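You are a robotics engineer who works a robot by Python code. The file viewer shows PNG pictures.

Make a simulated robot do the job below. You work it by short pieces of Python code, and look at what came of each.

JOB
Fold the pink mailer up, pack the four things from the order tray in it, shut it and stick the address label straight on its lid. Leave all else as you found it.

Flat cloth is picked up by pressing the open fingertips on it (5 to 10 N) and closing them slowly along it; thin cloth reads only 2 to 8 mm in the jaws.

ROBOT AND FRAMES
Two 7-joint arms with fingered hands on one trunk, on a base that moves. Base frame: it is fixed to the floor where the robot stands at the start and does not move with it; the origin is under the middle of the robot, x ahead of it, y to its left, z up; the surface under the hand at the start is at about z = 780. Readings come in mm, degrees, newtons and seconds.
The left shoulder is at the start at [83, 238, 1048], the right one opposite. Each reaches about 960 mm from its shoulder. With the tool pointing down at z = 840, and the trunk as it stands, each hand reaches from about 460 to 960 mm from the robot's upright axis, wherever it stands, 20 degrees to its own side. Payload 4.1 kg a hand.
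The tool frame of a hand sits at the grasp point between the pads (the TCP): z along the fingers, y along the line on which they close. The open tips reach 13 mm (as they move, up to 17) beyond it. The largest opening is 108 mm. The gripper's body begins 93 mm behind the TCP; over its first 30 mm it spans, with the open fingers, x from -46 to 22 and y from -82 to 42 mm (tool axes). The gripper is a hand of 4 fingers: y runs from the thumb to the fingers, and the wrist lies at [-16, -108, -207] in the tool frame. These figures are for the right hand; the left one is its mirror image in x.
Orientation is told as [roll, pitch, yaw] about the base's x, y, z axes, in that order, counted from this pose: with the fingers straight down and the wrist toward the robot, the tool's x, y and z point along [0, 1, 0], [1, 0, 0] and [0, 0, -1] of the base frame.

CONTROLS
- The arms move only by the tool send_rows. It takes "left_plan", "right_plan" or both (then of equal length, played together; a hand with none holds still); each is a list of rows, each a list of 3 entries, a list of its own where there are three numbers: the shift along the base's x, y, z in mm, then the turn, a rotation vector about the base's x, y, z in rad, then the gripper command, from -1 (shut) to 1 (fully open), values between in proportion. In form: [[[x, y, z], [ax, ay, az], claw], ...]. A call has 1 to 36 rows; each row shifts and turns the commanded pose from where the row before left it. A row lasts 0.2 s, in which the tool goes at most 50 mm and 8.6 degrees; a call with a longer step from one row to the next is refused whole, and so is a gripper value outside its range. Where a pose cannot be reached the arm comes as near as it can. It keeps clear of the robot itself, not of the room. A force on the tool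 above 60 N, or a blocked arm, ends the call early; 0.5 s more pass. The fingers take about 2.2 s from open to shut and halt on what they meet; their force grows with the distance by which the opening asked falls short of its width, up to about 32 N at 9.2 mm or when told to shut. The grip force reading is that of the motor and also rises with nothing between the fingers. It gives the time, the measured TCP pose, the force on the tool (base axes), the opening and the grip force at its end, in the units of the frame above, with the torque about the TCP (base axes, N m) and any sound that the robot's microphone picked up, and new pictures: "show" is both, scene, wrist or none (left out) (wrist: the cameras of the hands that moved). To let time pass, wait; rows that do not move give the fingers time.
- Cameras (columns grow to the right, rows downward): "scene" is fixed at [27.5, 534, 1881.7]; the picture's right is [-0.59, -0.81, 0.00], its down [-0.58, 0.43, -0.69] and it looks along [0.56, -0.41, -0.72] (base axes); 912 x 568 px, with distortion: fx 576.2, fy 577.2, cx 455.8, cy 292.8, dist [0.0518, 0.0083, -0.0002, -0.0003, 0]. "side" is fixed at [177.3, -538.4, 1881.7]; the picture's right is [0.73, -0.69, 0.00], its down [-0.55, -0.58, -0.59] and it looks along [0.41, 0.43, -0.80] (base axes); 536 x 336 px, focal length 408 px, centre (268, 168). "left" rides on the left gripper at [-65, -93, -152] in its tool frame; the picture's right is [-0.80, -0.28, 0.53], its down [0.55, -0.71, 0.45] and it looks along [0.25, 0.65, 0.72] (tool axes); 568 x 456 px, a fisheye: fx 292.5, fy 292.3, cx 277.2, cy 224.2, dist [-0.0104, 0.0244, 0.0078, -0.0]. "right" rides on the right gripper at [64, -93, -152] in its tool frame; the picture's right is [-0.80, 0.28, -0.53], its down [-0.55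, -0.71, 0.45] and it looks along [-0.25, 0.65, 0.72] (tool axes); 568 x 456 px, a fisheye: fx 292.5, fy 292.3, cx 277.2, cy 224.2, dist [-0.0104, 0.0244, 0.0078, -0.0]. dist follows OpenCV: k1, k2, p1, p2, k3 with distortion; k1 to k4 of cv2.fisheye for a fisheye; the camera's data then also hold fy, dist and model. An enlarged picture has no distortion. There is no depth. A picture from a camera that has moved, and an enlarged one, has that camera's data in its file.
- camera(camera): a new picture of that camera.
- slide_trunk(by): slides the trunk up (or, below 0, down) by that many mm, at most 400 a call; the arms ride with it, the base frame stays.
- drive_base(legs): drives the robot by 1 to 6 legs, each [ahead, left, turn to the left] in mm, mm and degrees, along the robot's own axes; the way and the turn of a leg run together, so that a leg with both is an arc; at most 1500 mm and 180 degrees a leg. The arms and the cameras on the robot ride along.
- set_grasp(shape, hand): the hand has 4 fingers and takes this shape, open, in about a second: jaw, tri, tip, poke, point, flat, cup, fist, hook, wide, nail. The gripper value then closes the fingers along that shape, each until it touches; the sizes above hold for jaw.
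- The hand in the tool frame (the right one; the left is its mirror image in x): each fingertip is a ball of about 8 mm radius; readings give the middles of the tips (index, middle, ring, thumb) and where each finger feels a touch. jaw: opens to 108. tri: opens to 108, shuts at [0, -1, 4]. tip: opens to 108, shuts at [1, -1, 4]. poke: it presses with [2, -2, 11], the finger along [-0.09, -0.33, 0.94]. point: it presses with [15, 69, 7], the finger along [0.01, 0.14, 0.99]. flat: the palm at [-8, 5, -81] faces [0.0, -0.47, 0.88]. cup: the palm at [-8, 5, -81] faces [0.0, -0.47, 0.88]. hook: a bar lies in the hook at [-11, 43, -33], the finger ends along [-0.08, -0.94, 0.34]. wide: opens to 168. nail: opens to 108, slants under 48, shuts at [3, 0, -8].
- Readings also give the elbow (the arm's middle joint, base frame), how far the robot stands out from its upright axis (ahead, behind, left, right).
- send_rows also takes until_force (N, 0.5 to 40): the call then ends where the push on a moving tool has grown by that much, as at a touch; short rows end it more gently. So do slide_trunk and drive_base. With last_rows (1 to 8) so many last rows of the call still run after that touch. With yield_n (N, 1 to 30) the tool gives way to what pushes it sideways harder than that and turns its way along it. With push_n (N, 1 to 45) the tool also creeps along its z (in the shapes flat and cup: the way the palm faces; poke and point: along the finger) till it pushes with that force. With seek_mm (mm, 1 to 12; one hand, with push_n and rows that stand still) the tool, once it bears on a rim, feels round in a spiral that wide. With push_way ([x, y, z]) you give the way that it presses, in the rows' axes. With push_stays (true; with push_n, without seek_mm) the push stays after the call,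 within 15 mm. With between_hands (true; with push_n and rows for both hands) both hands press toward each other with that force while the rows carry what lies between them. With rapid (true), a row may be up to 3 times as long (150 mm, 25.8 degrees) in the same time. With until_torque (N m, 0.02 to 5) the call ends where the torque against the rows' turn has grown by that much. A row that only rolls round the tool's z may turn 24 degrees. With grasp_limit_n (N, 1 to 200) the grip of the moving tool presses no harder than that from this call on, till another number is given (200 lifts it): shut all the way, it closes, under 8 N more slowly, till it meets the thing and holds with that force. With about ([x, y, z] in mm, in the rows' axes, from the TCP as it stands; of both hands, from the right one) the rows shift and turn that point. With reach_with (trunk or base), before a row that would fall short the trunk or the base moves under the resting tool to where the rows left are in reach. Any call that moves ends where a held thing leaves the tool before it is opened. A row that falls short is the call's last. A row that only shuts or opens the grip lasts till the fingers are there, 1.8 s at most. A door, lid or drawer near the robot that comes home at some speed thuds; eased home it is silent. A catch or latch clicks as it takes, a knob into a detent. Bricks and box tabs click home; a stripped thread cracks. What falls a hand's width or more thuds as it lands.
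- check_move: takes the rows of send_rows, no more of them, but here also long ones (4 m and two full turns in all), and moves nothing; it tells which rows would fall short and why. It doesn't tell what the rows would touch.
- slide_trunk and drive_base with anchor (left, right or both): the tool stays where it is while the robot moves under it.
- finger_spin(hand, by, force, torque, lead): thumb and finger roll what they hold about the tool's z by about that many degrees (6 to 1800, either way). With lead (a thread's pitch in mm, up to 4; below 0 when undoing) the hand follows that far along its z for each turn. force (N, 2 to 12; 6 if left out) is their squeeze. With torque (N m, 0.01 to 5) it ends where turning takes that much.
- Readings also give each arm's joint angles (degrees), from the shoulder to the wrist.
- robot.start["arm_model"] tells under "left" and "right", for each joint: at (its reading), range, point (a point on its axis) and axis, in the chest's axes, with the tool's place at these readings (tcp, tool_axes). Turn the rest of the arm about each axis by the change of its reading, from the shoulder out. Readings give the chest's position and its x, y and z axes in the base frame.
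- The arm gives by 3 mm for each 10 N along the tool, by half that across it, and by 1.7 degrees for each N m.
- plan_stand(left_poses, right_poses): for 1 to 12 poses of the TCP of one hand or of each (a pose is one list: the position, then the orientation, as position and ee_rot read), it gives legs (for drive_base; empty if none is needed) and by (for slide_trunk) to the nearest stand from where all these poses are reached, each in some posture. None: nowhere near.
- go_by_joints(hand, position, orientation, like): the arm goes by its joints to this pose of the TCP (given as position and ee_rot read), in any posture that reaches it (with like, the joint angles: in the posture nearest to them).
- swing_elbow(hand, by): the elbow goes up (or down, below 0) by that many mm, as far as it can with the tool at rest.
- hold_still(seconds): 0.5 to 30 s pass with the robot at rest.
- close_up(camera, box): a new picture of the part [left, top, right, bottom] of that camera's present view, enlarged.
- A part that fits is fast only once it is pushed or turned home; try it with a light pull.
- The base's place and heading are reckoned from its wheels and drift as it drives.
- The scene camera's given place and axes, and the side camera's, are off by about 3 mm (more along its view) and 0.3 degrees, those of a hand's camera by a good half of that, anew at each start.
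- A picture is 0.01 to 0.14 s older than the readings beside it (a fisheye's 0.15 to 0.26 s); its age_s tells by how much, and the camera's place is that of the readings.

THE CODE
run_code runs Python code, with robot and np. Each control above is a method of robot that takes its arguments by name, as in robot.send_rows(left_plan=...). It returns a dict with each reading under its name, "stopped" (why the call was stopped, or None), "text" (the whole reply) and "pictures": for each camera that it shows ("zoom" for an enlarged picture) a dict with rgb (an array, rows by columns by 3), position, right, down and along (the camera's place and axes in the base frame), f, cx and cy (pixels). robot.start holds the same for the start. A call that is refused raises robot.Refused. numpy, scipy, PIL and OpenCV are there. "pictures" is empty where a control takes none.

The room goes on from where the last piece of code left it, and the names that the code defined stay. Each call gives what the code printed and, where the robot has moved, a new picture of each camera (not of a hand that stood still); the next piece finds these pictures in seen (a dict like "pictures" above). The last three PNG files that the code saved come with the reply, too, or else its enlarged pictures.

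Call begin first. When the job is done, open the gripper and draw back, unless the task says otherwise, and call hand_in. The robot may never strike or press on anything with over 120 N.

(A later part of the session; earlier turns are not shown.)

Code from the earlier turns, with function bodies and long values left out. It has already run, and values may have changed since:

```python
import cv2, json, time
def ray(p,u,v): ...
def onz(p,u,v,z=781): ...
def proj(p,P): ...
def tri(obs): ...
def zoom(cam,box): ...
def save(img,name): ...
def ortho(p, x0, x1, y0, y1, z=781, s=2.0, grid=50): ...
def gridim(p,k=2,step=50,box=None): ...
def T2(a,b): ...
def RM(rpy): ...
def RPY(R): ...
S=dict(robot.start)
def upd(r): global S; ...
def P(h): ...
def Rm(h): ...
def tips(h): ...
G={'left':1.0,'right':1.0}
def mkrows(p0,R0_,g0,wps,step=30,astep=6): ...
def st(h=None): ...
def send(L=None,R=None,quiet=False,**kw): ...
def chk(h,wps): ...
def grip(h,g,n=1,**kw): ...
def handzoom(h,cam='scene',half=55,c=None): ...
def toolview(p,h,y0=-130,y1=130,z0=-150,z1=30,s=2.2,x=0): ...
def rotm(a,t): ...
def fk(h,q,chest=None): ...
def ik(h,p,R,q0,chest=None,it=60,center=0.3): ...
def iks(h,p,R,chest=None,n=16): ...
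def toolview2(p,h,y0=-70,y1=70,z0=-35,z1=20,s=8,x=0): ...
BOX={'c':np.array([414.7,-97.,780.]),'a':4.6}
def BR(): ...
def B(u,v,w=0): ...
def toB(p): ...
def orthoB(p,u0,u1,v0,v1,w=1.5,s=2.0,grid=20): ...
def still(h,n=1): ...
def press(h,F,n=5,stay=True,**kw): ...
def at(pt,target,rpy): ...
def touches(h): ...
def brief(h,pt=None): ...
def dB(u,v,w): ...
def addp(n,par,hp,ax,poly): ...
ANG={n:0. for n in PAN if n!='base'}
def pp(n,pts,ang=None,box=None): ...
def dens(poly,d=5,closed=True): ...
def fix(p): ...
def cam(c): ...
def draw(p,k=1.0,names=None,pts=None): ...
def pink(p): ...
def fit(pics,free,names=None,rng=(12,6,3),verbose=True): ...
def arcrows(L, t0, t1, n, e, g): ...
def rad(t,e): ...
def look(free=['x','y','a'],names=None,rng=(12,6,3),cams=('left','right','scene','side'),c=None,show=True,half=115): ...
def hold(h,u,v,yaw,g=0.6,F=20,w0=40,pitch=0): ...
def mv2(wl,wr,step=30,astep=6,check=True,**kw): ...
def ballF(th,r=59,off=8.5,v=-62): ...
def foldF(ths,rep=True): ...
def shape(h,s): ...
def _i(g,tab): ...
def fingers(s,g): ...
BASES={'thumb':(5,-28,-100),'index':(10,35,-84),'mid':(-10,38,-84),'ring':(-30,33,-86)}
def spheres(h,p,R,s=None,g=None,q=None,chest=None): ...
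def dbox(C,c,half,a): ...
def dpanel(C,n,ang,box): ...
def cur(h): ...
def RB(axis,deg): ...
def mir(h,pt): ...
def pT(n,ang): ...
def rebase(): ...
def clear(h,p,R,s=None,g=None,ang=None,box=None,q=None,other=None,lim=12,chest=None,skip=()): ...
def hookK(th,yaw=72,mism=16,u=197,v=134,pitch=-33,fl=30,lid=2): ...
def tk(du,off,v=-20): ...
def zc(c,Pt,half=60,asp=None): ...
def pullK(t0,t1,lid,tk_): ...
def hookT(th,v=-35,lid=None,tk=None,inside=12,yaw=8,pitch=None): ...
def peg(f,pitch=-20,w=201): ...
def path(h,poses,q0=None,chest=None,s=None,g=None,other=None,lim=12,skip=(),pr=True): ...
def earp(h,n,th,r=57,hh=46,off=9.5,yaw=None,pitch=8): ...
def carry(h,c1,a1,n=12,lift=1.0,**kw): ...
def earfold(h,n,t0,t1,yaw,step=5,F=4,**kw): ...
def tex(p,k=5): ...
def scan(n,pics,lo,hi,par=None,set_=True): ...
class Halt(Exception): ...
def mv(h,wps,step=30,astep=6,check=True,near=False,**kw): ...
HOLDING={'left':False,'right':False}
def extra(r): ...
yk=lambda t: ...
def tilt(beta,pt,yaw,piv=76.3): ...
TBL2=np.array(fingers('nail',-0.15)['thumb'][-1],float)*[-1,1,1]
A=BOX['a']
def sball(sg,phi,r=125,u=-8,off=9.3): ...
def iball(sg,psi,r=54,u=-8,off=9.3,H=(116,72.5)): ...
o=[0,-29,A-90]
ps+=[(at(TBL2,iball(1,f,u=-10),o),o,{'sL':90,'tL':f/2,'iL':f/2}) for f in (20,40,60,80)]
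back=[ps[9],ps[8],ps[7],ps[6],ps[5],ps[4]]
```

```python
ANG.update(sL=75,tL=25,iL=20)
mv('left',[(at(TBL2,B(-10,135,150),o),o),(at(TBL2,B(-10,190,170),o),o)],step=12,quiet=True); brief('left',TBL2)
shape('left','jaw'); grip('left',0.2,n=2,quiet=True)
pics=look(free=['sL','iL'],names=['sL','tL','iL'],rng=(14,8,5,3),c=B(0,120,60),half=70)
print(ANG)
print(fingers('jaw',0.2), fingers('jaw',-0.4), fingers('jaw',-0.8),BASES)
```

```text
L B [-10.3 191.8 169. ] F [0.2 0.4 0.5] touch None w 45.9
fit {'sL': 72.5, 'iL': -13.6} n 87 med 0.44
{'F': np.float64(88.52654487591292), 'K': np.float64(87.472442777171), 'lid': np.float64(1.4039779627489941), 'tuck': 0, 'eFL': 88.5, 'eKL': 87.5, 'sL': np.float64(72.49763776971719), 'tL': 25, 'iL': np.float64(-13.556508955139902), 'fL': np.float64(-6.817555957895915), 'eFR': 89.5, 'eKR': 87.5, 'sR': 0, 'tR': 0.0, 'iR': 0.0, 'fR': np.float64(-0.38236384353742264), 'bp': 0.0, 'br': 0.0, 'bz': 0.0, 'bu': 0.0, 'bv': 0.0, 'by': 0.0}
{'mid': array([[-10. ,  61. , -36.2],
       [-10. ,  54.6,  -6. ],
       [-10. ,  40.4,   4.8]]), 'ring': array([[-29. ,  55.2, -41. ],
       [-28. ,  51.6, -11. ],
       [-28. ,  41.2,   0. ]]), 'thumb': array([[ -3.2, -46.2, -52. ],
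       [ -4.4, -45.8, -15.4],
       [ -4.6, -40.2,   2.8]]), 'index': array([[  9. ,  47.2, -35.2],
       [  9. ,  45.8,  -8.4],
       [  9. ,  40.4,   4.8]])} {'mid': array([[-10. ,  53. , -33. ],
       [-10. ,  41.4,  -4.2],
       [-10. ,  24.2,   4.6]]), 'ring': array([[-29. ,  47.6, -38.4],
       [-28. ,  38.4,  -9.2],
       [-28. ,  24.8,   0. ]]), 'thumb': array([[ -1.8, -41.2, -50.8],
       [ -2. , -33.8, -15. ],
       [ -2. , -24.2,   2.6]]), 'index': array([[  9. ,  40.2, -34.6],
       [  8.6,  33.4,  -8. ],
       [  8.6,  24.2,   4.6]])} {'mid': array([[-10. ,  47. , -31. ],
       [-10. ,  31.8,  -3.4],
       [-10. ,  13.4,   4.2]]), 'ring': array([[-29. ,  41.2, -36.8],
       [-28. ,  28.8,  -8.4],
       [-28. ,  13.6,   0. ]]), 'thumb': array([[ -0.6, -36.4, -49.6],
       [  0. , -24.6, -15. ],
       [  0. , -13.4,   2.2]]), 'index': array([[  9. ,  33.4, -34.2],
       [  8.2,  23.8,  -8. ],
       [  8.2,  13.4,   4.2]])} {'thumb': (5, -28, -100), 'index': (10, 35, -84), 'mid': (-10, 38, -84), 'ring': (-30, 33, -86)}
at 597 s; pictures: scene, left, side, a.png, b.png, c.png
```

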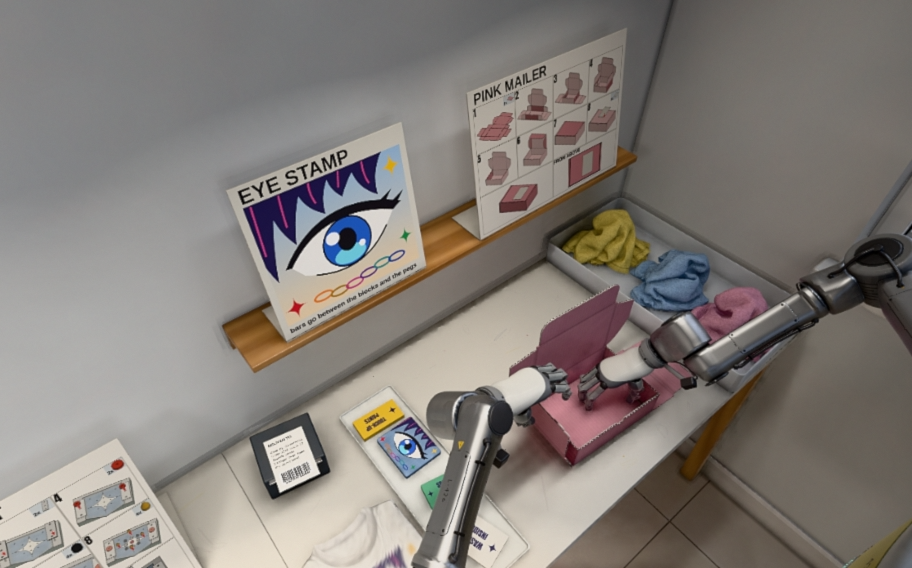

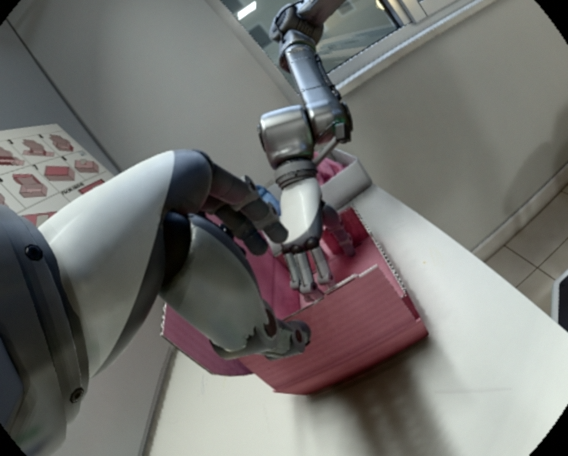

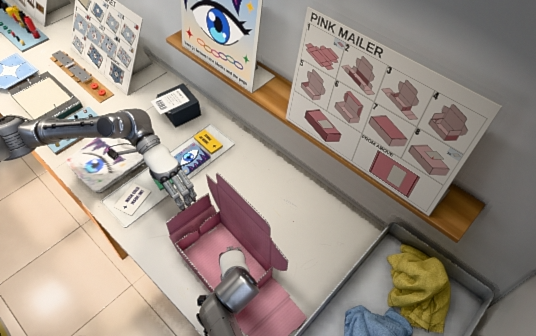

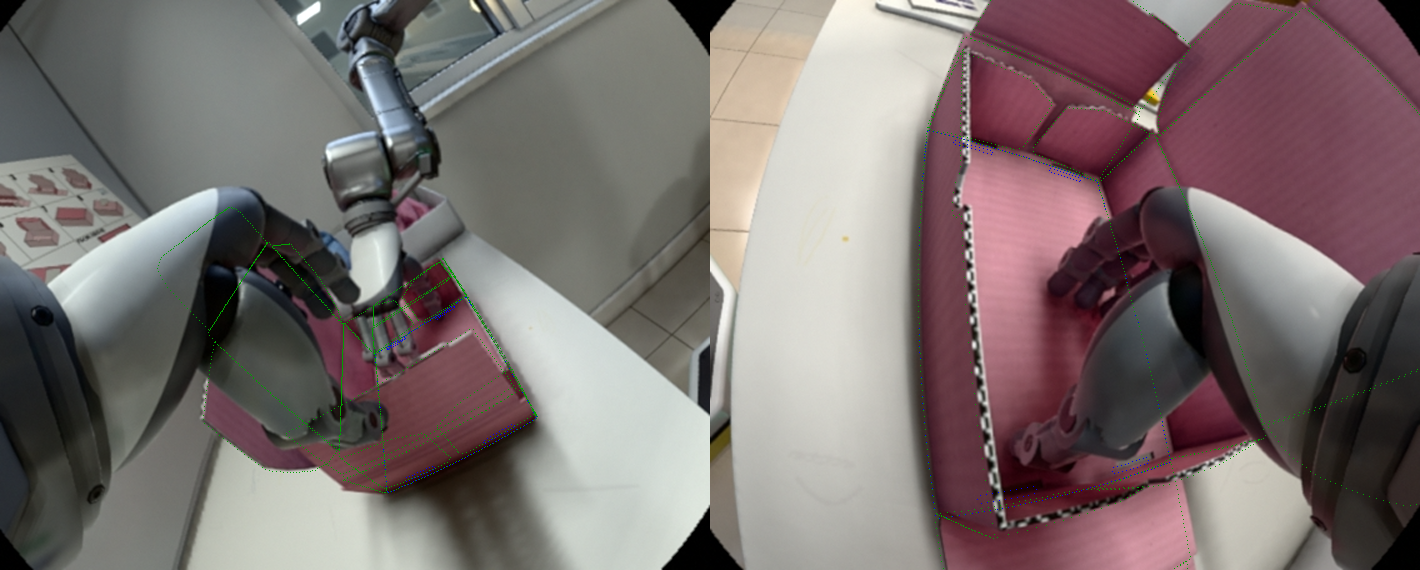

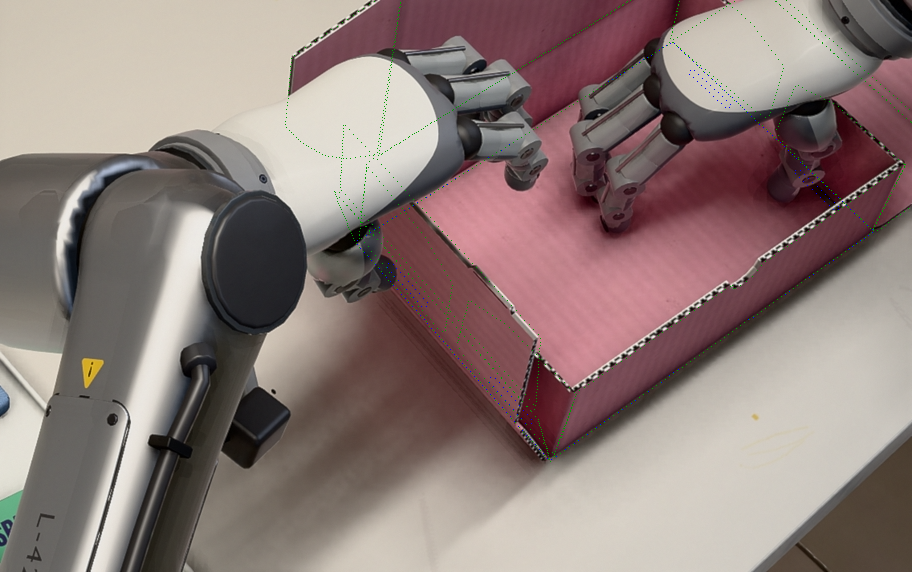

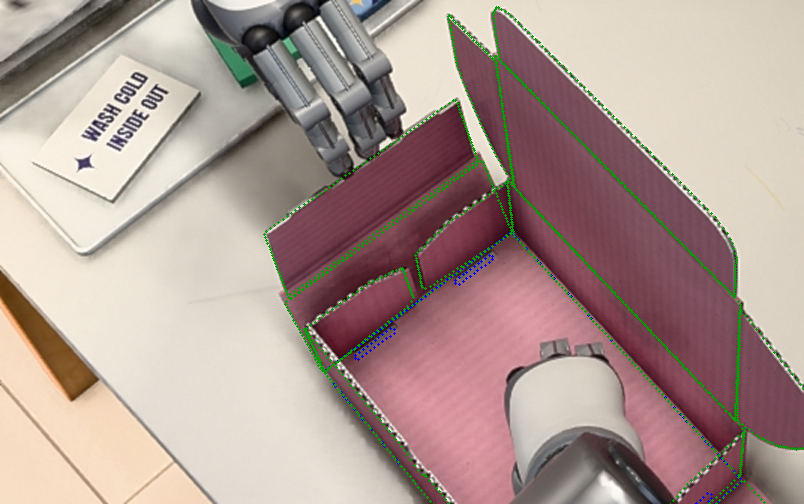

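```python
ANG.update(tL=6,iL=5.5)
def FM(h,g): return np.array(fingers('jaw',g)['mid'][-1],float)*([-1,1,1] if h=='left' else 1)
def THB(h,g): return np.array(fingers('jaw',g)['thumb'][-1],float)*([-1,1,1] if h=='left' else 1)
def rollpose(h,sg,vw,pitch,u=0,gmax=0.3,vt=126.6,yaw=90):
    o=[0,pitch,BOX['a']-sg*yaw]; R=RM(o); f=B(u,sg*vw[0],vw[1])
    g=gmax
    while g>-1:
        t=toB(f+R@(THB(h,g)-FM(h,g)))
        if sg*t[1]<=vt: break
        g-=0.01
    return (f-R@FM(h,g),o,round(g,2)),t
def ivw(psi,r,off=9.3,H=(114.5,72.0)):
    f=np.radians(psi); return (H[0]-r*np.sin(f)+off*np.cos(f),H[1]+r*np.cos(f)+off*np.sin(f))
def rollplan(h,sg,u=0,pr=True):
    s='L' if sg>0 else 'R'; out=[]
    for vw,pt,ang,vt in [((176,130),-45,None,300),((152,126),-45,None,300),((126,124),-43,0,300),(ivw(25,53),-40,25,300),(ivw(50,53),-35,50,300),(ivw(70,52),-30,70,134),(ivw(90,51),-25,90,128),(ivw(105,50),-21,105,126.6),(ivw(120,49),-17,120,126.6),(ivw(135,48),-13,135,126.6),(ivw(150,46),-9,150,126.6),(ivw(162,45,H=(113,71.5)),-5,162,126.6)]:
        ps,t=rollpose(h,sg,vw,pt,u,vt=vt)
        a={} if ang is None else {'s'+s:90,'t'+s:ang/2,'i'+s:ang/2}
        out.append((ps,a))
        if pr:
            print(np.round(vw),pt,'g',ps[2],'thumb',t,end=' | ')
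            path(h,[(ps[0],ps[1],a)],s='jaw',g=ps[2],other=cur('right' if h=='left' else 'left'),lim=6)
    return out
RP=rollplan('left',1,u=0)
```

```text
[176 130] -45 g 0.3 thumb [ -5.1 238.2  70.7] | 0 OK  38 [ 28  29 -11  92 111 -76 -65] 
[152 126] -45 g 0.3 thumb [ -5.1 214.2  66.7] | 0 OK  40 [ 28  27 -13  93 109 -74 -64] mid2/iL:-4 indexT/iL:-2 ringT/iL:1
[126 124] -43 g 0.3 thumb [ -5.1 190.2  66.9] | 0 OK  44 [ 29  27 -16  94 106 -71 -62] mid2/iL:-2 indexT/iL:-0 ringT/iL:3
[101. 124.] -40 g 0.3 thumb [ -5.1 167.6  70.3] | 0 OK  47 [ 31  27 -21  96 103 -67 -58] midT/iL:-3 indexT/iL:-3 ringT/iL:1
[ 80. 113.] -35 g 0.3 thumb [ -5.1 151.4  65.6] | 0 OK  46 [ 34  29 -28  98 100 -63 -54] indexT/iL:-3 midT/iL:-3 ringT/iL:1
[69. 99.] -30 g 0.07 thumb [ -5.8 133.7  63.4] | 0 OK  45 [ 38  31 -35  99  96 -59 -49] midT/iL:-3 indexT/iL:-3 ringT/iL:2
[64. 81.] -25 g -0.0 thumb [ -6.  127.8  53.5] | 0 OK  45 [ 41  32 -41  99  93 -57 -45] indexT/iL:-3 midT/iL:-3 ringT/iL:2 thumbT/sL:2 thumbT/eFL:2
[64. 68.] -21 g -0.07 thumb [ -6.4 126.3  46.2] | 0 OK  45 [ 43  33 -45  99  91 -56 -42] indexT/iL:-3 midT/iL:-3 thumbT/sL:0 thumbT/eFL:1 ringT/iL:1 thumbT/eKL:6
[67. 56.] -17 g -0.17 thumb [ -6.9 126.2  39.7] | 0 OK  45 [ 46  34 -49  99  89 -55 -39] midT/iL:-3 indexT/iL:-3 thumbT/sL:0 thumbT/eFL:1 ringT/iL:1 thumbT/eKL:6
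[74. 45.] -13 g -0.31 thumb [ -7.6 126.3  34.6] | 0 OK  44 [ 48  35 -53  99  87 -55 -37] indexT/iL:-3 midT/iL:-3 ringT/iL:0 thumbT/sL:0 thumbT/eFL:1
[83. 37.] -9 g -0.5 thumb [ -8.5 126.2  32.1] | 0 OK  44 [ 50  35 -56  99  85 -55 -34] indexT/iL:-3 midT/iL:-3 ringT/iL:-1 thumbT/sL:0 thumbT/eFL:1
[90. 32.] -5 g -0.63 thumb [ -9.2 126.3  30.4] | 0 OK  44 [ 53  35 -59  99  83 -56 -30] midT/iL:-2 indexT/iL:-2 ringT/iL:-0 thumbT/sL:0 thumbT/eFL:1
at 597 s; pictures: none, as the robot has not moved
```

```python
p0=RP[0][0]
mv('left',[(p0[0]+dB(0,20,40),p0[1],0.3),p0],quiet=True,step=15)
for ps_,a in RP[1:8]:
    r=mv('left',[ps_],step=4,astep=2,until_force=9,quiet=True,grasp_limit_n=14); brief('left',FM('left',ps_[2]))
    if r['stopped']: break
ANG.update(sL=90,tL=55,iL=50)
pics=look(free=None,c=B(0,80,60),half=60)
```

```text
L B [  0.1 153.3 125.7] F [0.1 0.7 0.2] touch None w 68.4
L B [  0.4 125.4 124. ] F [ 0.1  0.6 -0.9] touch [[-18.7, 118.0, 119.3], None, None, None] w 68.9
L B [  0.3 101.3 125.2] F [0.5 1.9 0.3] touch [[-23.0, 93.3, 120.8], None, None, None] w 68.9
L B [  0.3  79.8 113.1] F [-0.1  1.   1.5] touch [[-22.9, 73.5, 107.6], [1.2, 76.6, 105.3], None, None] w 68.4
L B [-0.3 68.6 99.3] F [-0.7  1.7  0.9] touch [None, [0.2, 66.8, 90.8], None, None] w 57.7
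L B [ 1.  63.9 79.9] F [0.1 0.5 1.1] touch [None, [1.2, 62.1, 71.8], None, None] w 54.3
L B [-0.3 64.3 71.1] F [1.6 4.7 4.2] touch [[-19.0, 69.5, 64.7], [-2.9, 63.5, 62.0], None, [-7.2, 119.6, 49.4]] w 49.9
at 610 s; pictures: scene, left, side, a.png, b.png, c.png
```

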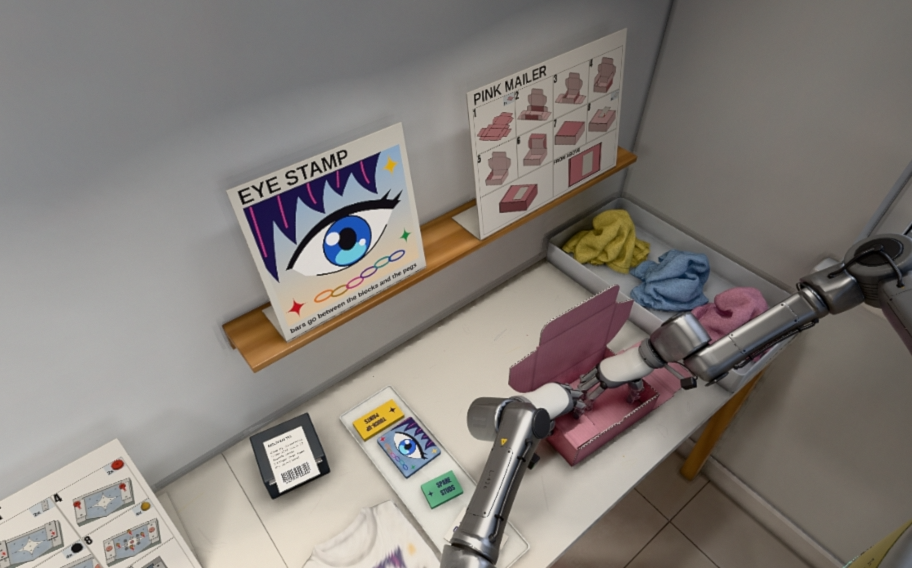

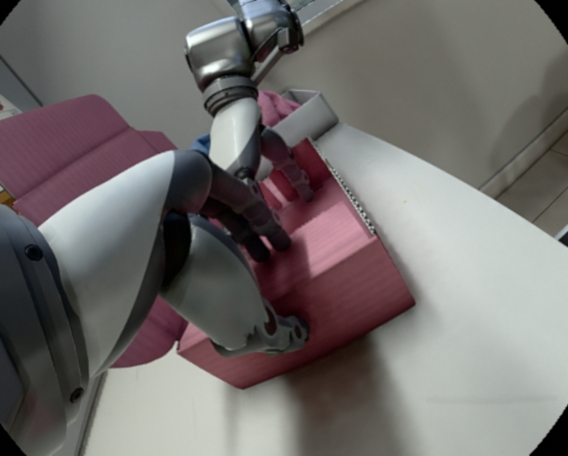

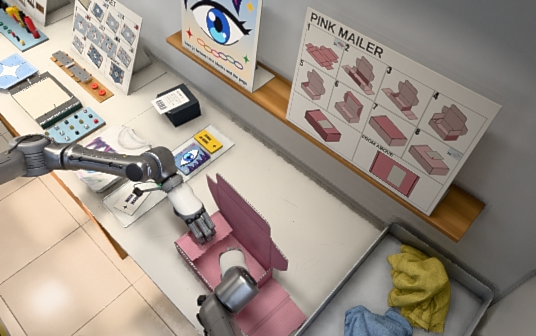

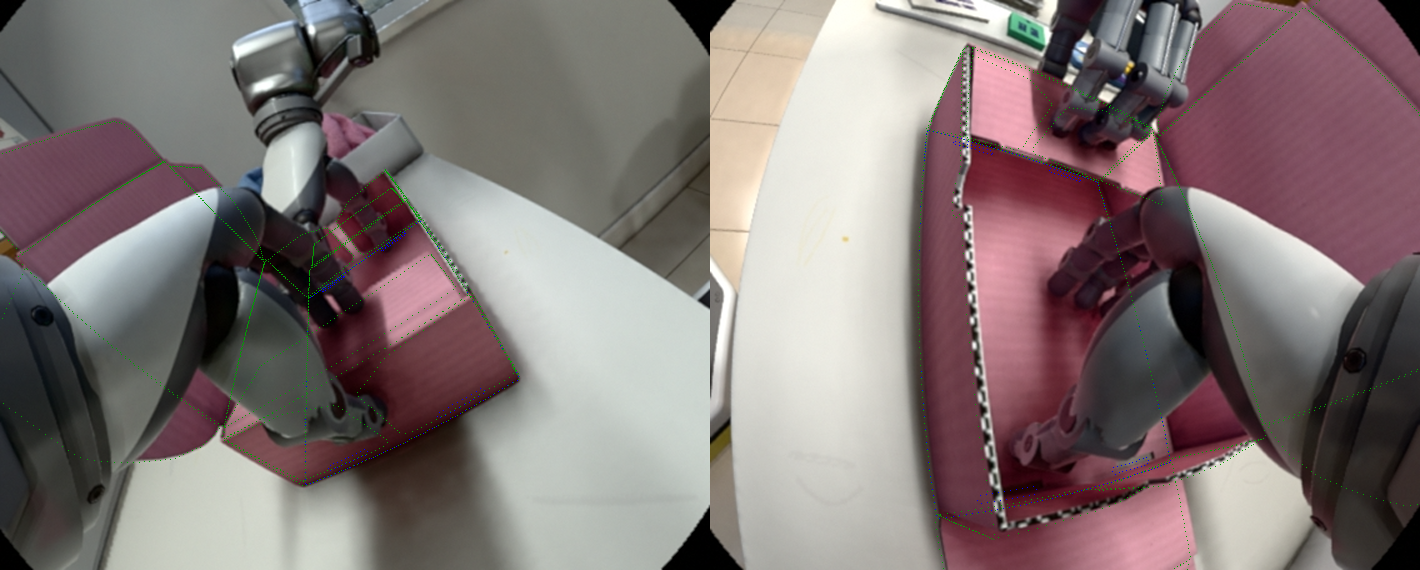

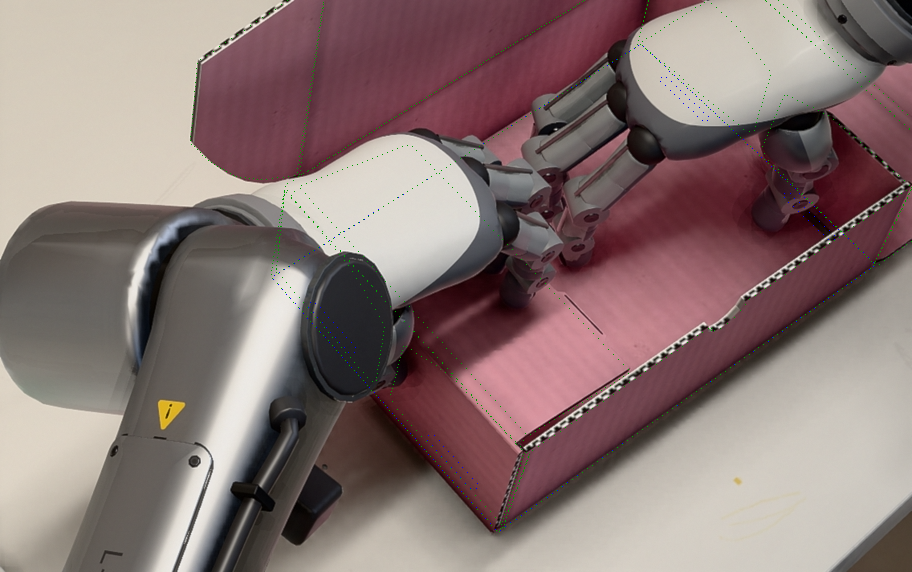

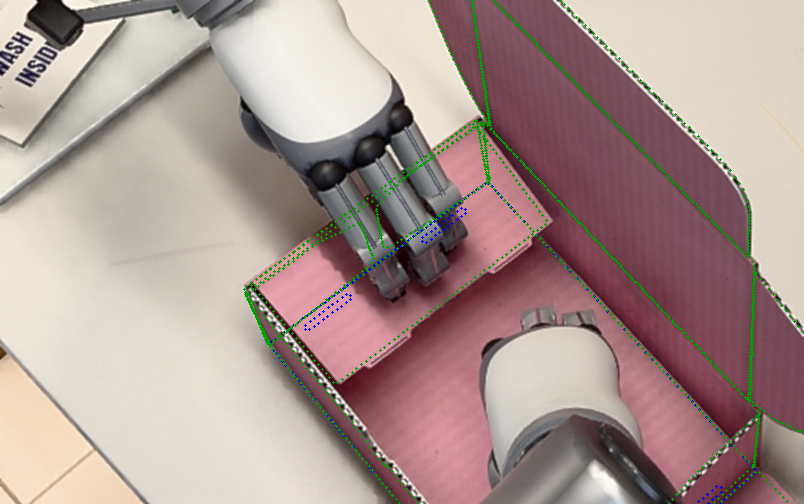

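```python
for vw,pt in [(ivw(120,49),-17),(ivw(135,48),-13),(ivw(150,46),-9),(ivw(162,45,H=(113,71.5)),-5)]:
    ps_,t=rollpose('left',1,vw,pt,0,vt=128.3)
    r=mv('left',[ps_],step=3,astep=1.5,until_force=9,quiet=True); brief('left',FM('left',ps_[2])); extra(r)
    if r['stopped']: break
ANG.update(sL=90,tL=80,iL=80)
pics=look(free=None,c=B(0,80,60),half=60)
brief('right')
```

```text
L B [ 0.3 66.8 55.3] F [0.  2.9 2.8] touch [[-17.7, 73.3, 50.3], None, None, [-7.5, 119.5, 39.6]] w 45.2
L B [-0.2 72.8 44.5] F [1.4 1.3 4.1] touch [[-20.0, 78.2, 41.1], [-0.3, 77.9, 39.9], [16.6, 81.1, 43.8], [-8.3, 120.9, 34.1]] w 41.5
L B [-0.4 83.5 35.5] F [1.9 1.  2.8] touch [[-18.7, 90.6, 33.6], [-0.5, 90.2, 33.0], None, [-9.8, 121.4, 31.7]] w 32.1
L B [-0.5 91.3 32.9] F [-0.3 -0.1  3.1] touch [[-19.3, 97.8, 32.3], [-0.9, 98.0, 33.3], [16.3, 98.7, 35.7], [-10.1, 121.7, 31.3]] w 25.0
R B [-13.2 -46.1  14.4] F [-0.5 -0.5 25.8] touch [[2.8, 3.3, 3.2], [21.6, -9.8, 2.2], None, [-38.7, -93.1, 2.7]] w 77.6
at 615 s; pictures: scene, left, side, a.png, b.png, c.png
```

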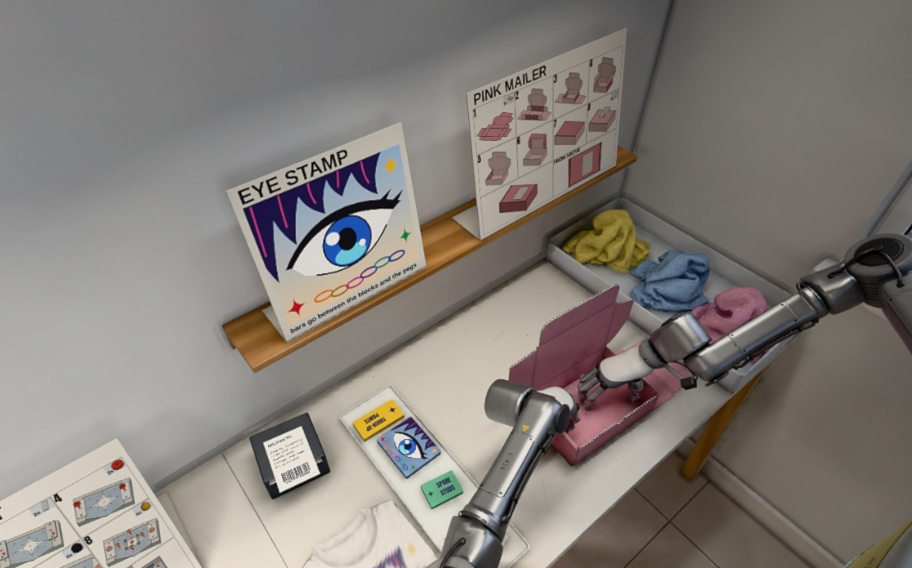

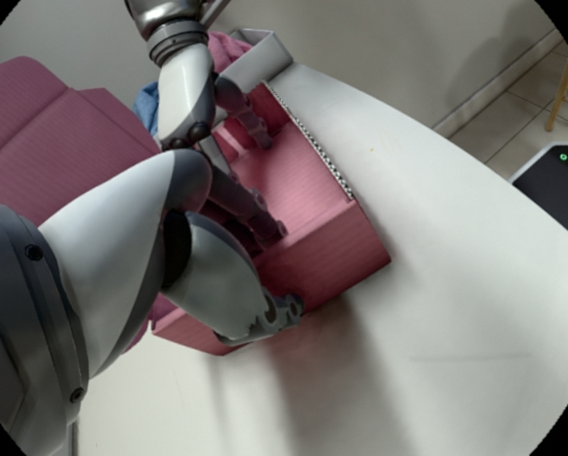

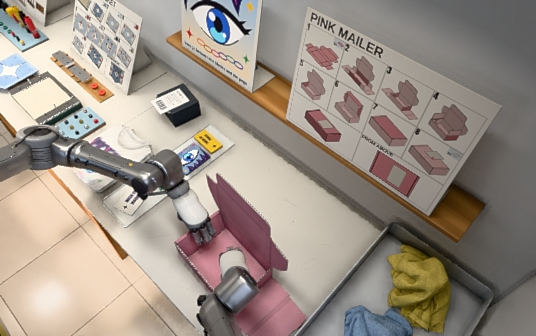

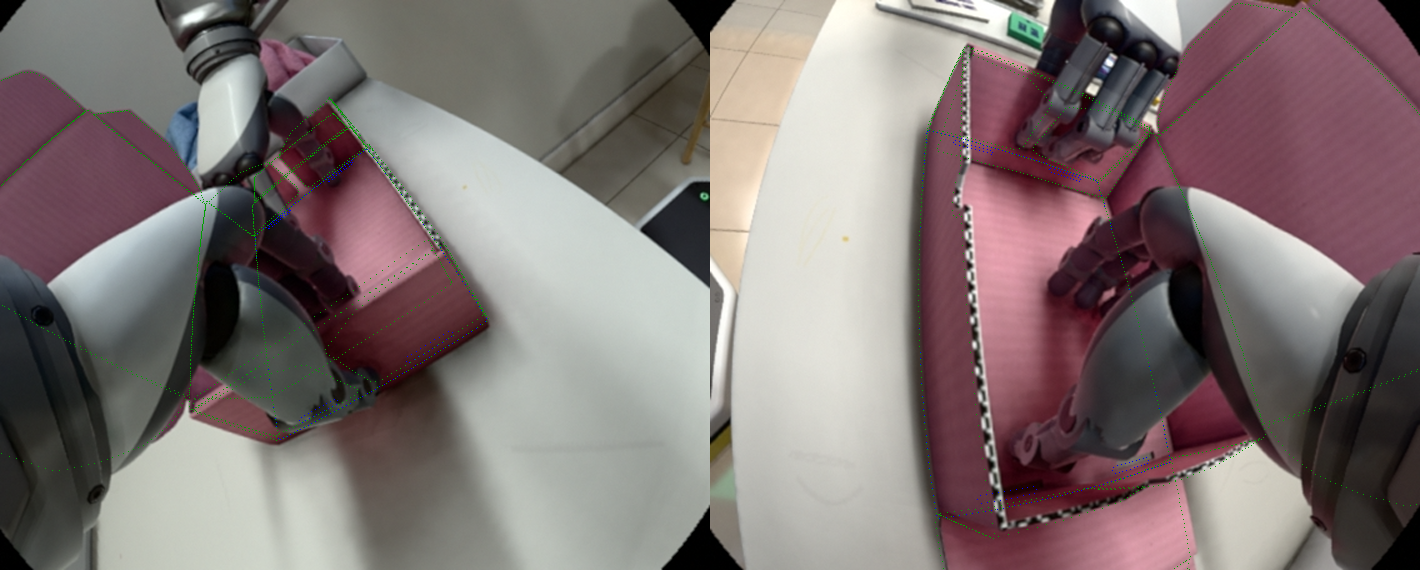

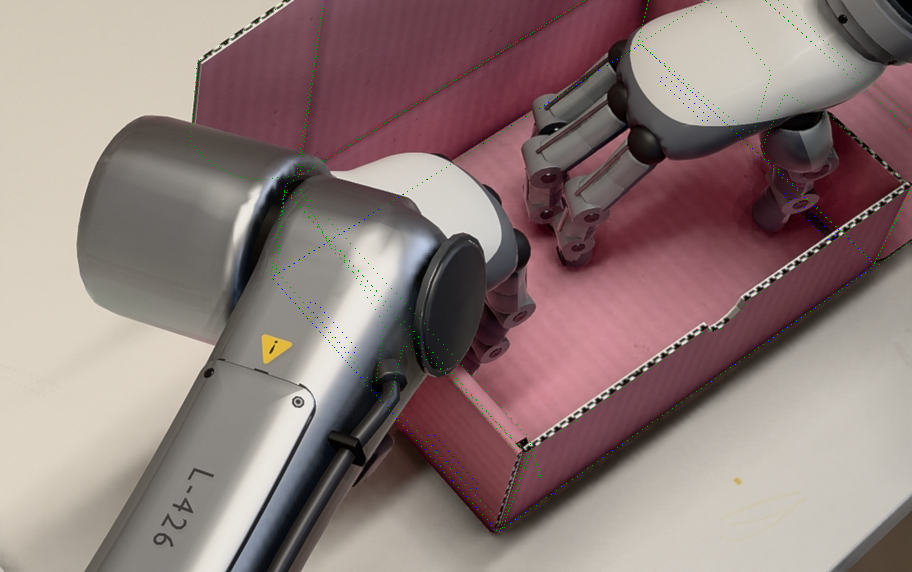

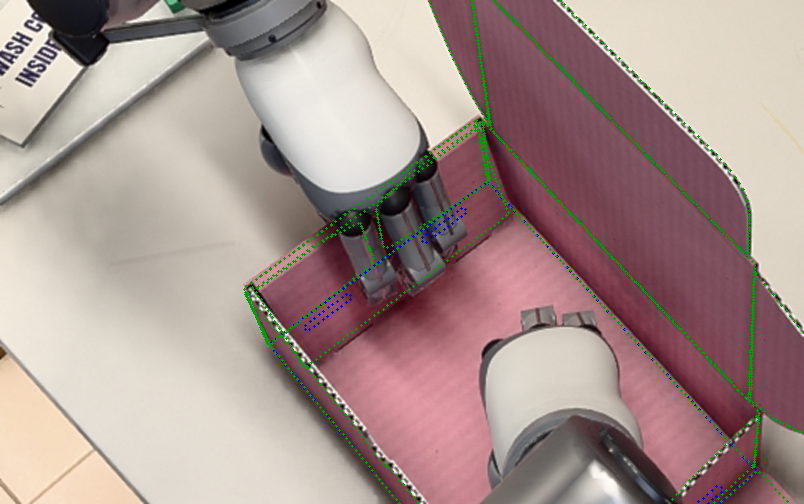

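```python
print(toB(P('left')),G['left'])
o=[0,-2,A-90]
r=mv('left',[(B(-10,113.5,32),[0,-3,A-90],-0.72,4)],until_force=10,quiet=True,grasp_limit_n=20); brief('left'); print(r['text'][-600:]); 
r=mv('left',[(B(-10,116,31),o,-0.86,5)],until_force=10,quiet=True); brief('left'); extra(r)
r=grip('left',-1,n=3,quiet=True); brief('left'); extra(r); print(r['text'])
ANG.update(sL=90,tL=90,iL=90)
pics=look(free=None,c=B(0,80,60),half=60)
```

```text
[-10.5 110.4  35.6] -0.6
L B [-11.2 110.1  35.7] F [ 1.3 -5.  10.1] touch [[-20.4, 98.1, 31.6], [-1.0, 98.3, 32.0], [16.0, 99.5, 35.6], [-11.2, 120.6, 33.1]] w 22.3
 4.6], [-9.8, 49.3, 3.2], [-28.7, 47.5, 0.1], [-5.5, -47.6, 2.0]]
right_touch: [[13.0, 50.3, 11.7], [-11.0, 49.0, 11.6], -, [-2.1, -54.1, 11.0]]
right_joint angles: [67.9, 62.1, -100.7, 114.2, 44.6, -22.2, 34.8]
right_elbow: [177.3, -507.4, 1166.5]
left joints allow a turn about the tool's z of: [160.0, -130.0]
trunk travel left (down, up): [-699.0, 241.0]
robot x, y, heading: [-178.3, 2.2, 0.3]
stands out: [654.0, 289.0, 462.0, 589.0]
chest position: [-178.9, -0.1, 1193.0]
chest axes: [[1.0, -0.0003, -0.0012], [0.0003, 1.0, 0.0005], [0.0012, -0.0005, 1.0]]
stops so far: 1, the hardest at 64 N
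L B [ -9.9 112.5  33.8] F [-2.9 -9.4 17.6] touch [[-18.9, 98.7, 29.8], [-1.1, 99.4, 29.4], [17.5, 99.9, 32.9], [-9.8, 122.3, 31.5]] w 22.7
L B [ -9.9 112.8  33.8] F [ -1.2 -10.   17.2] touch [[-19.2, 99.1, 29.1], [-0.6, 97.9, 27.8], [16.8, 100.8, 33.5], [-10.4, 122.0, 31.8]] w 23.0
time: 619.1
left_position: [405.8, -2.2, 813.8]
left_ee_rot: [-0.2, -2.3, -91.8]
left_contact_force: [-1.5, -10.0, 17.2]
left_mean force: [-2.57, -8.92, 17.08]
left_wrist_torque: [-0.35, 0.03, -0.07]
left_gripper_width: 23.0
left_grip_force: 19.6
left_shape: jaw
left_fingertips: [[-8.9, 19.3, 2.5], [10.0, 17.9, 3.1], [26.7, 18.1, -0.2], [-0.2, -15.2, 2.8]]
left_touch: [[-9.2, 13.5, 5.3], [9.4, 14.6, 6.6], [26.8, 11.9, 0.7], [-0.5, -9.3, 1.6]]
left_joint angles: [54.4, 35.7, -61.1, 99.5, 82.3, -57.1, -28.6]
left_elbow: [220.0, 390.5, 1033.8]
right_position: [397.4, -161.0, 794.6]
right_ee_rot: [-0.2, -0.5, 57.6]
right_contact_force: [-0.2, 1.0, 26.8]
right_mean force: [0.67, 0.25, 24.84]
right_still pressing with: 26
right_wrist_torque: [0.04, 0.06, 0.01]
right_gripper_width: 78.1
right_grip_force: 0.5
right_shape: jaw
right_fingertips: [[8.5, 46.4, 4.6], [-9.8, 49.3, 3.2], [-28.7, 47.5, 0.1], [-5.5, -47.6, 2.0]]
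right_touch: [[12.3, 51.2, 12.0], [-11.4, 49.2, 12.2], -, [-1.6, -52.7, 11.4]]
right_joint angles: [68.0, 61.9, -100.8, 113.9, 44.9, -22.2, 34.7]
right_elbow: [181.1, -506.6, 1167.7]
left joints allow a turn about the tool's z of: [160.0, -130.0]
trunk travel left (down, up): [-699.0, 241.0]
robot x, y, heading: [-178.3, 2.2, 0.3]
stands out: [656.0, 289.0, 460.0, 589.0]
chest position: [-180.5, -1.8, 1192.7]
chest axes: [[1.0, -0.0002, 0.0001], [0.0002, 1.0, 0.001], [-0.0001, -0.001, 1.0]]
stops so far: 1, the hardest at 64 N
at 619 s; pictures: scene, left, side, a.png, b.png, c.png
```

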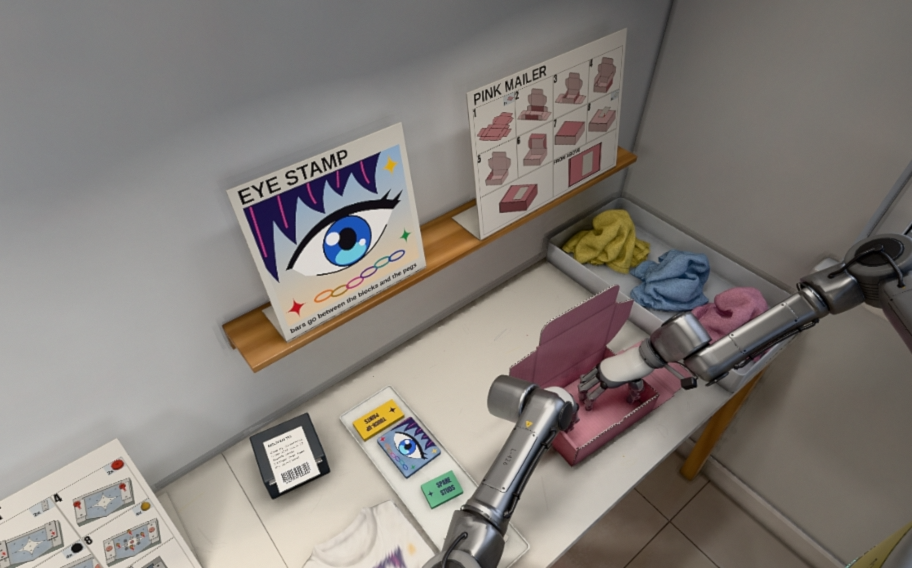

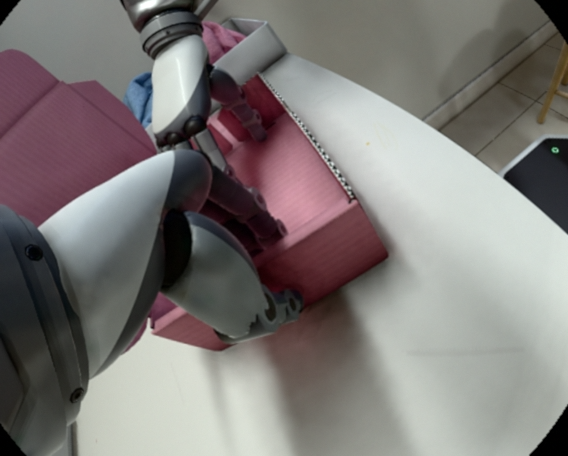

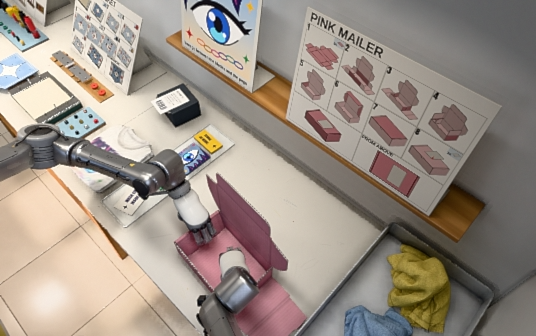

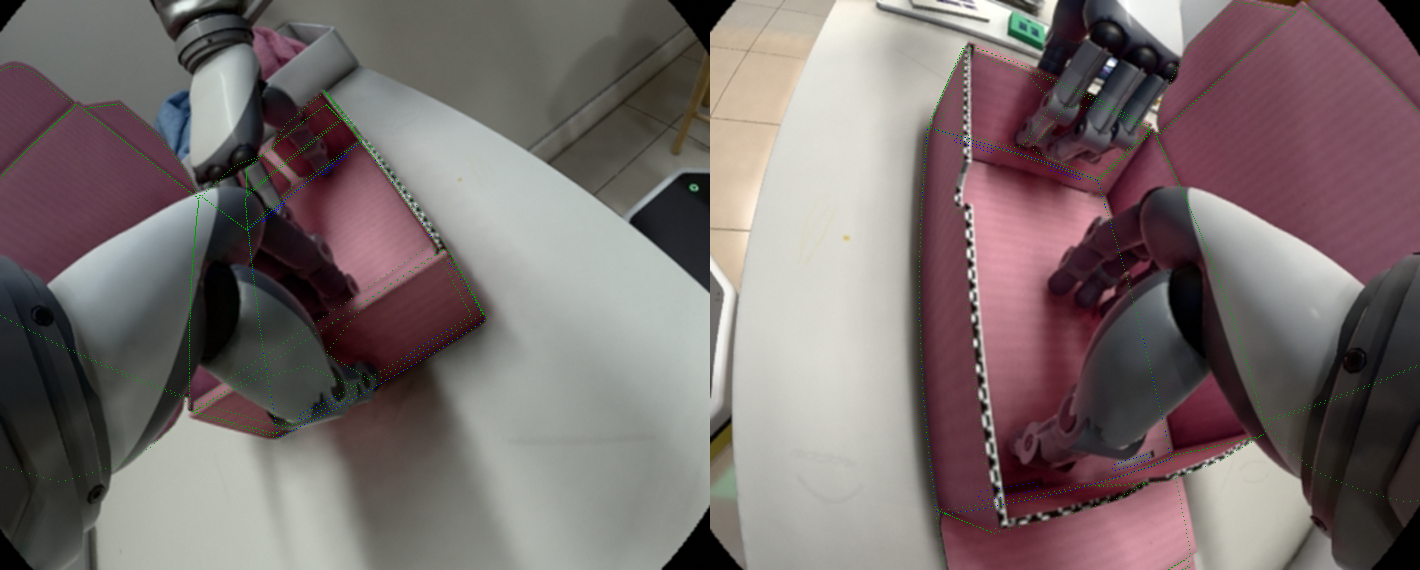

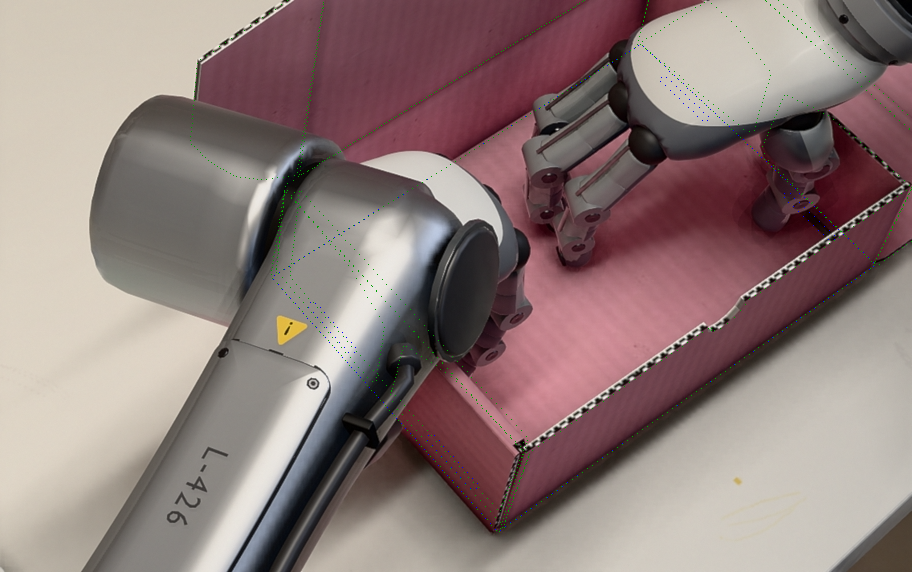

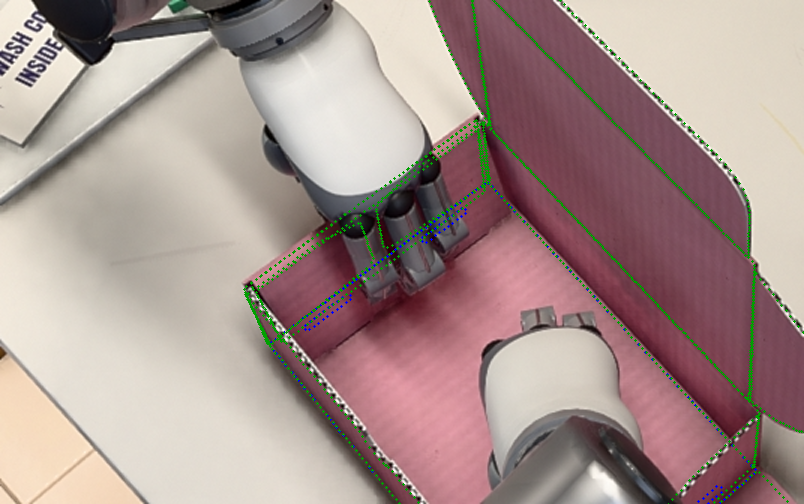

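```python
HOLDING['left']=True
for k in range(5):
    r=send(L=[[[0,0,1.6],[0,0,0],-1],[[0,0,0],[0,0,0],-1]],quiet=True,grasp_limit_n=26); brief('left'); extra(r)
    if r['stopped'] or S['left_gripper_width']<14 or S['left_contact_force'][2]<-5: break
print(r['text'][:300])
```

```text
L B [ -8.7 113.9  33.9] F [-0.8 -8.8 13.4] touch [[-17.3, 99.8, 30.4], [0.8, 99.9, 28.6], [19.5, 100.4, 33.0], [-8.0, 123.4, 30.7]] w 21.8
L B [ -8.7 114.   34.1] F [-2.  -9.3 11. ] touch [[-16.8, 99.8, 28.8], [1.3, 100.0, 29.9], [19.3, 100.7, 33.1], [-8.7, 123.4, 32.0]] w 21.4
L B [ -8.7 114.1  34.3] F [-2.4 -9.5  9.7] touch [[-16.6, 100.3, 30.2], [1.2, 100.3, 29.2], [18.3, 100.9, 33.6], [-8.7, 122.7, 32.3]] w 21.4
L B [ -9.1 112.8  35.5] F [ -0.2 -10.    5.1] touch [[-19.4, 98.1, 30.5], [-0.2, 98.6, 30.0], [17.1, 99.4, 33.7], [-9.6, 120.4, 32.8]] w 20.5
L B [ -9.2 112.8  35.6] F [-0.6 -9.3  2.2] touch [[-18.1, 98.5, 31.5], [0.7, 98.4, 30.9], [18.0, 98.5, 33.5], [-10.0, 120.9, 33.5]] w 20.5
time: 623.6
left_position: [406.5, -2.2, 815.6]
left_ee_rot: [-0.5, -2.0, -91.8]
left_contact_force: [-0.9, -9.3, 2.2]
left_wrist_torque: [-0.28, 0.01, -0.08]
left_gripper_width: 20.5
left_grip_force: 26.1
left_shape: jaw
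left_fingertips: [[-8.9, 18.2, 4.8], [10.7, 19.3, 3.0], [26.7, 18.0, 0.1], [-0
at 624 s; pictures: scene, side
```

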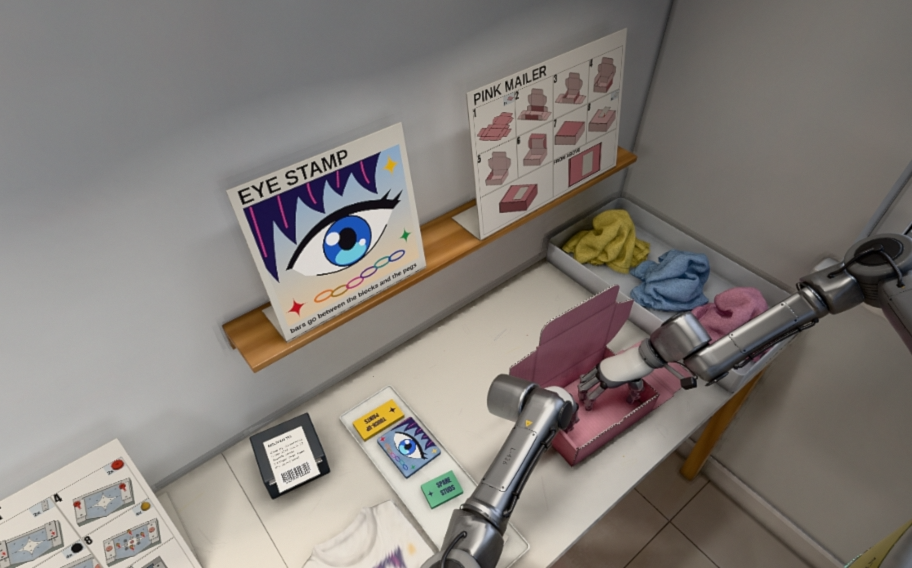

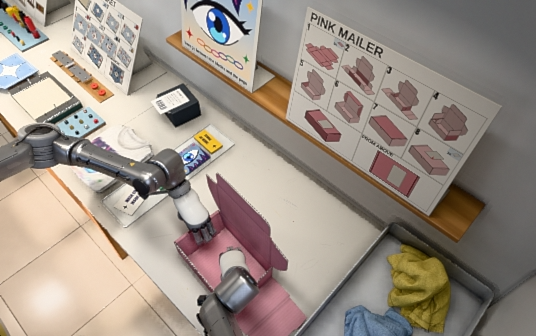

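```python
p1=zc('right',B(0,105,25),75); p2=zc('side',B(0,105,30),32); p3=zc('left',B(-65,115,65),45)
save(p1['rgb'],'a.png'); save(p2['rgb'],'b.png'); save(p3['rgb'],'c.png')
print(p1['rgb'].shape)
```

```text
(568, 568, 3)
at 624 s; pictures: a.png, b.png, c.png
```

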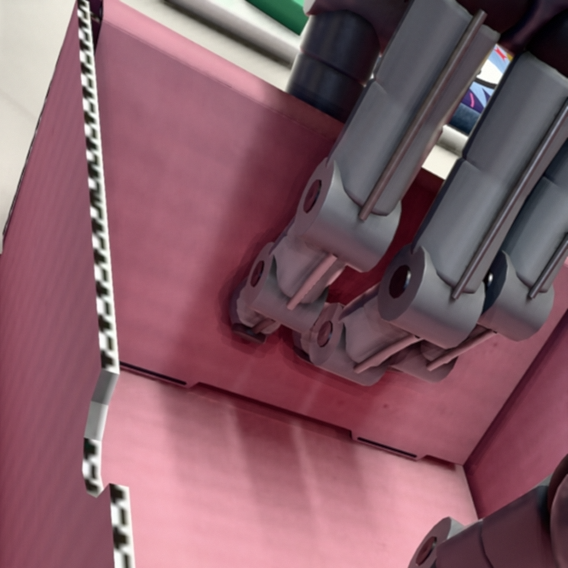

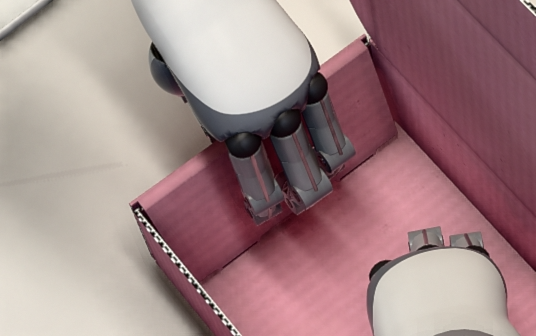

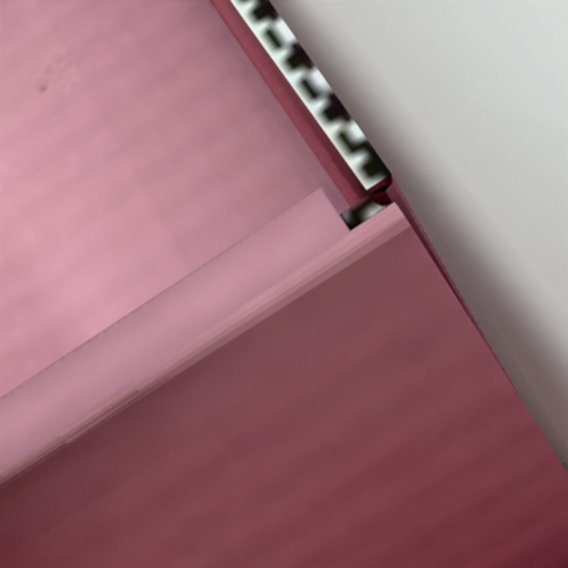

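```python
p1=zc('right',B(40,98,5),28); p2=zc('side',B(0,100,5),20); p3=zc('left',B(-72,115,70),22); p4=zc('right',B(-66,112,68),25)
save(np.hstack([p1['rgb'],p4['rgb']]),'a.png'); save(cv2.resize(p2['rgb'],None,fx=2,fy=2,interpolation=cv2.INTER_CUBIC),'b.png'); save(p3['rgb'],'c.png')
for p in (p1,p2,p3,p4): print(toB(p['position']))
```

```text
[-115.7  -92.8  165.2]
[-218.7 -432.4 1101.7]
[-73.5 212.  184.6]
[-115.7  -92.8  165.2]
at 624 s; pictures: a.png, b.png, c.png
```

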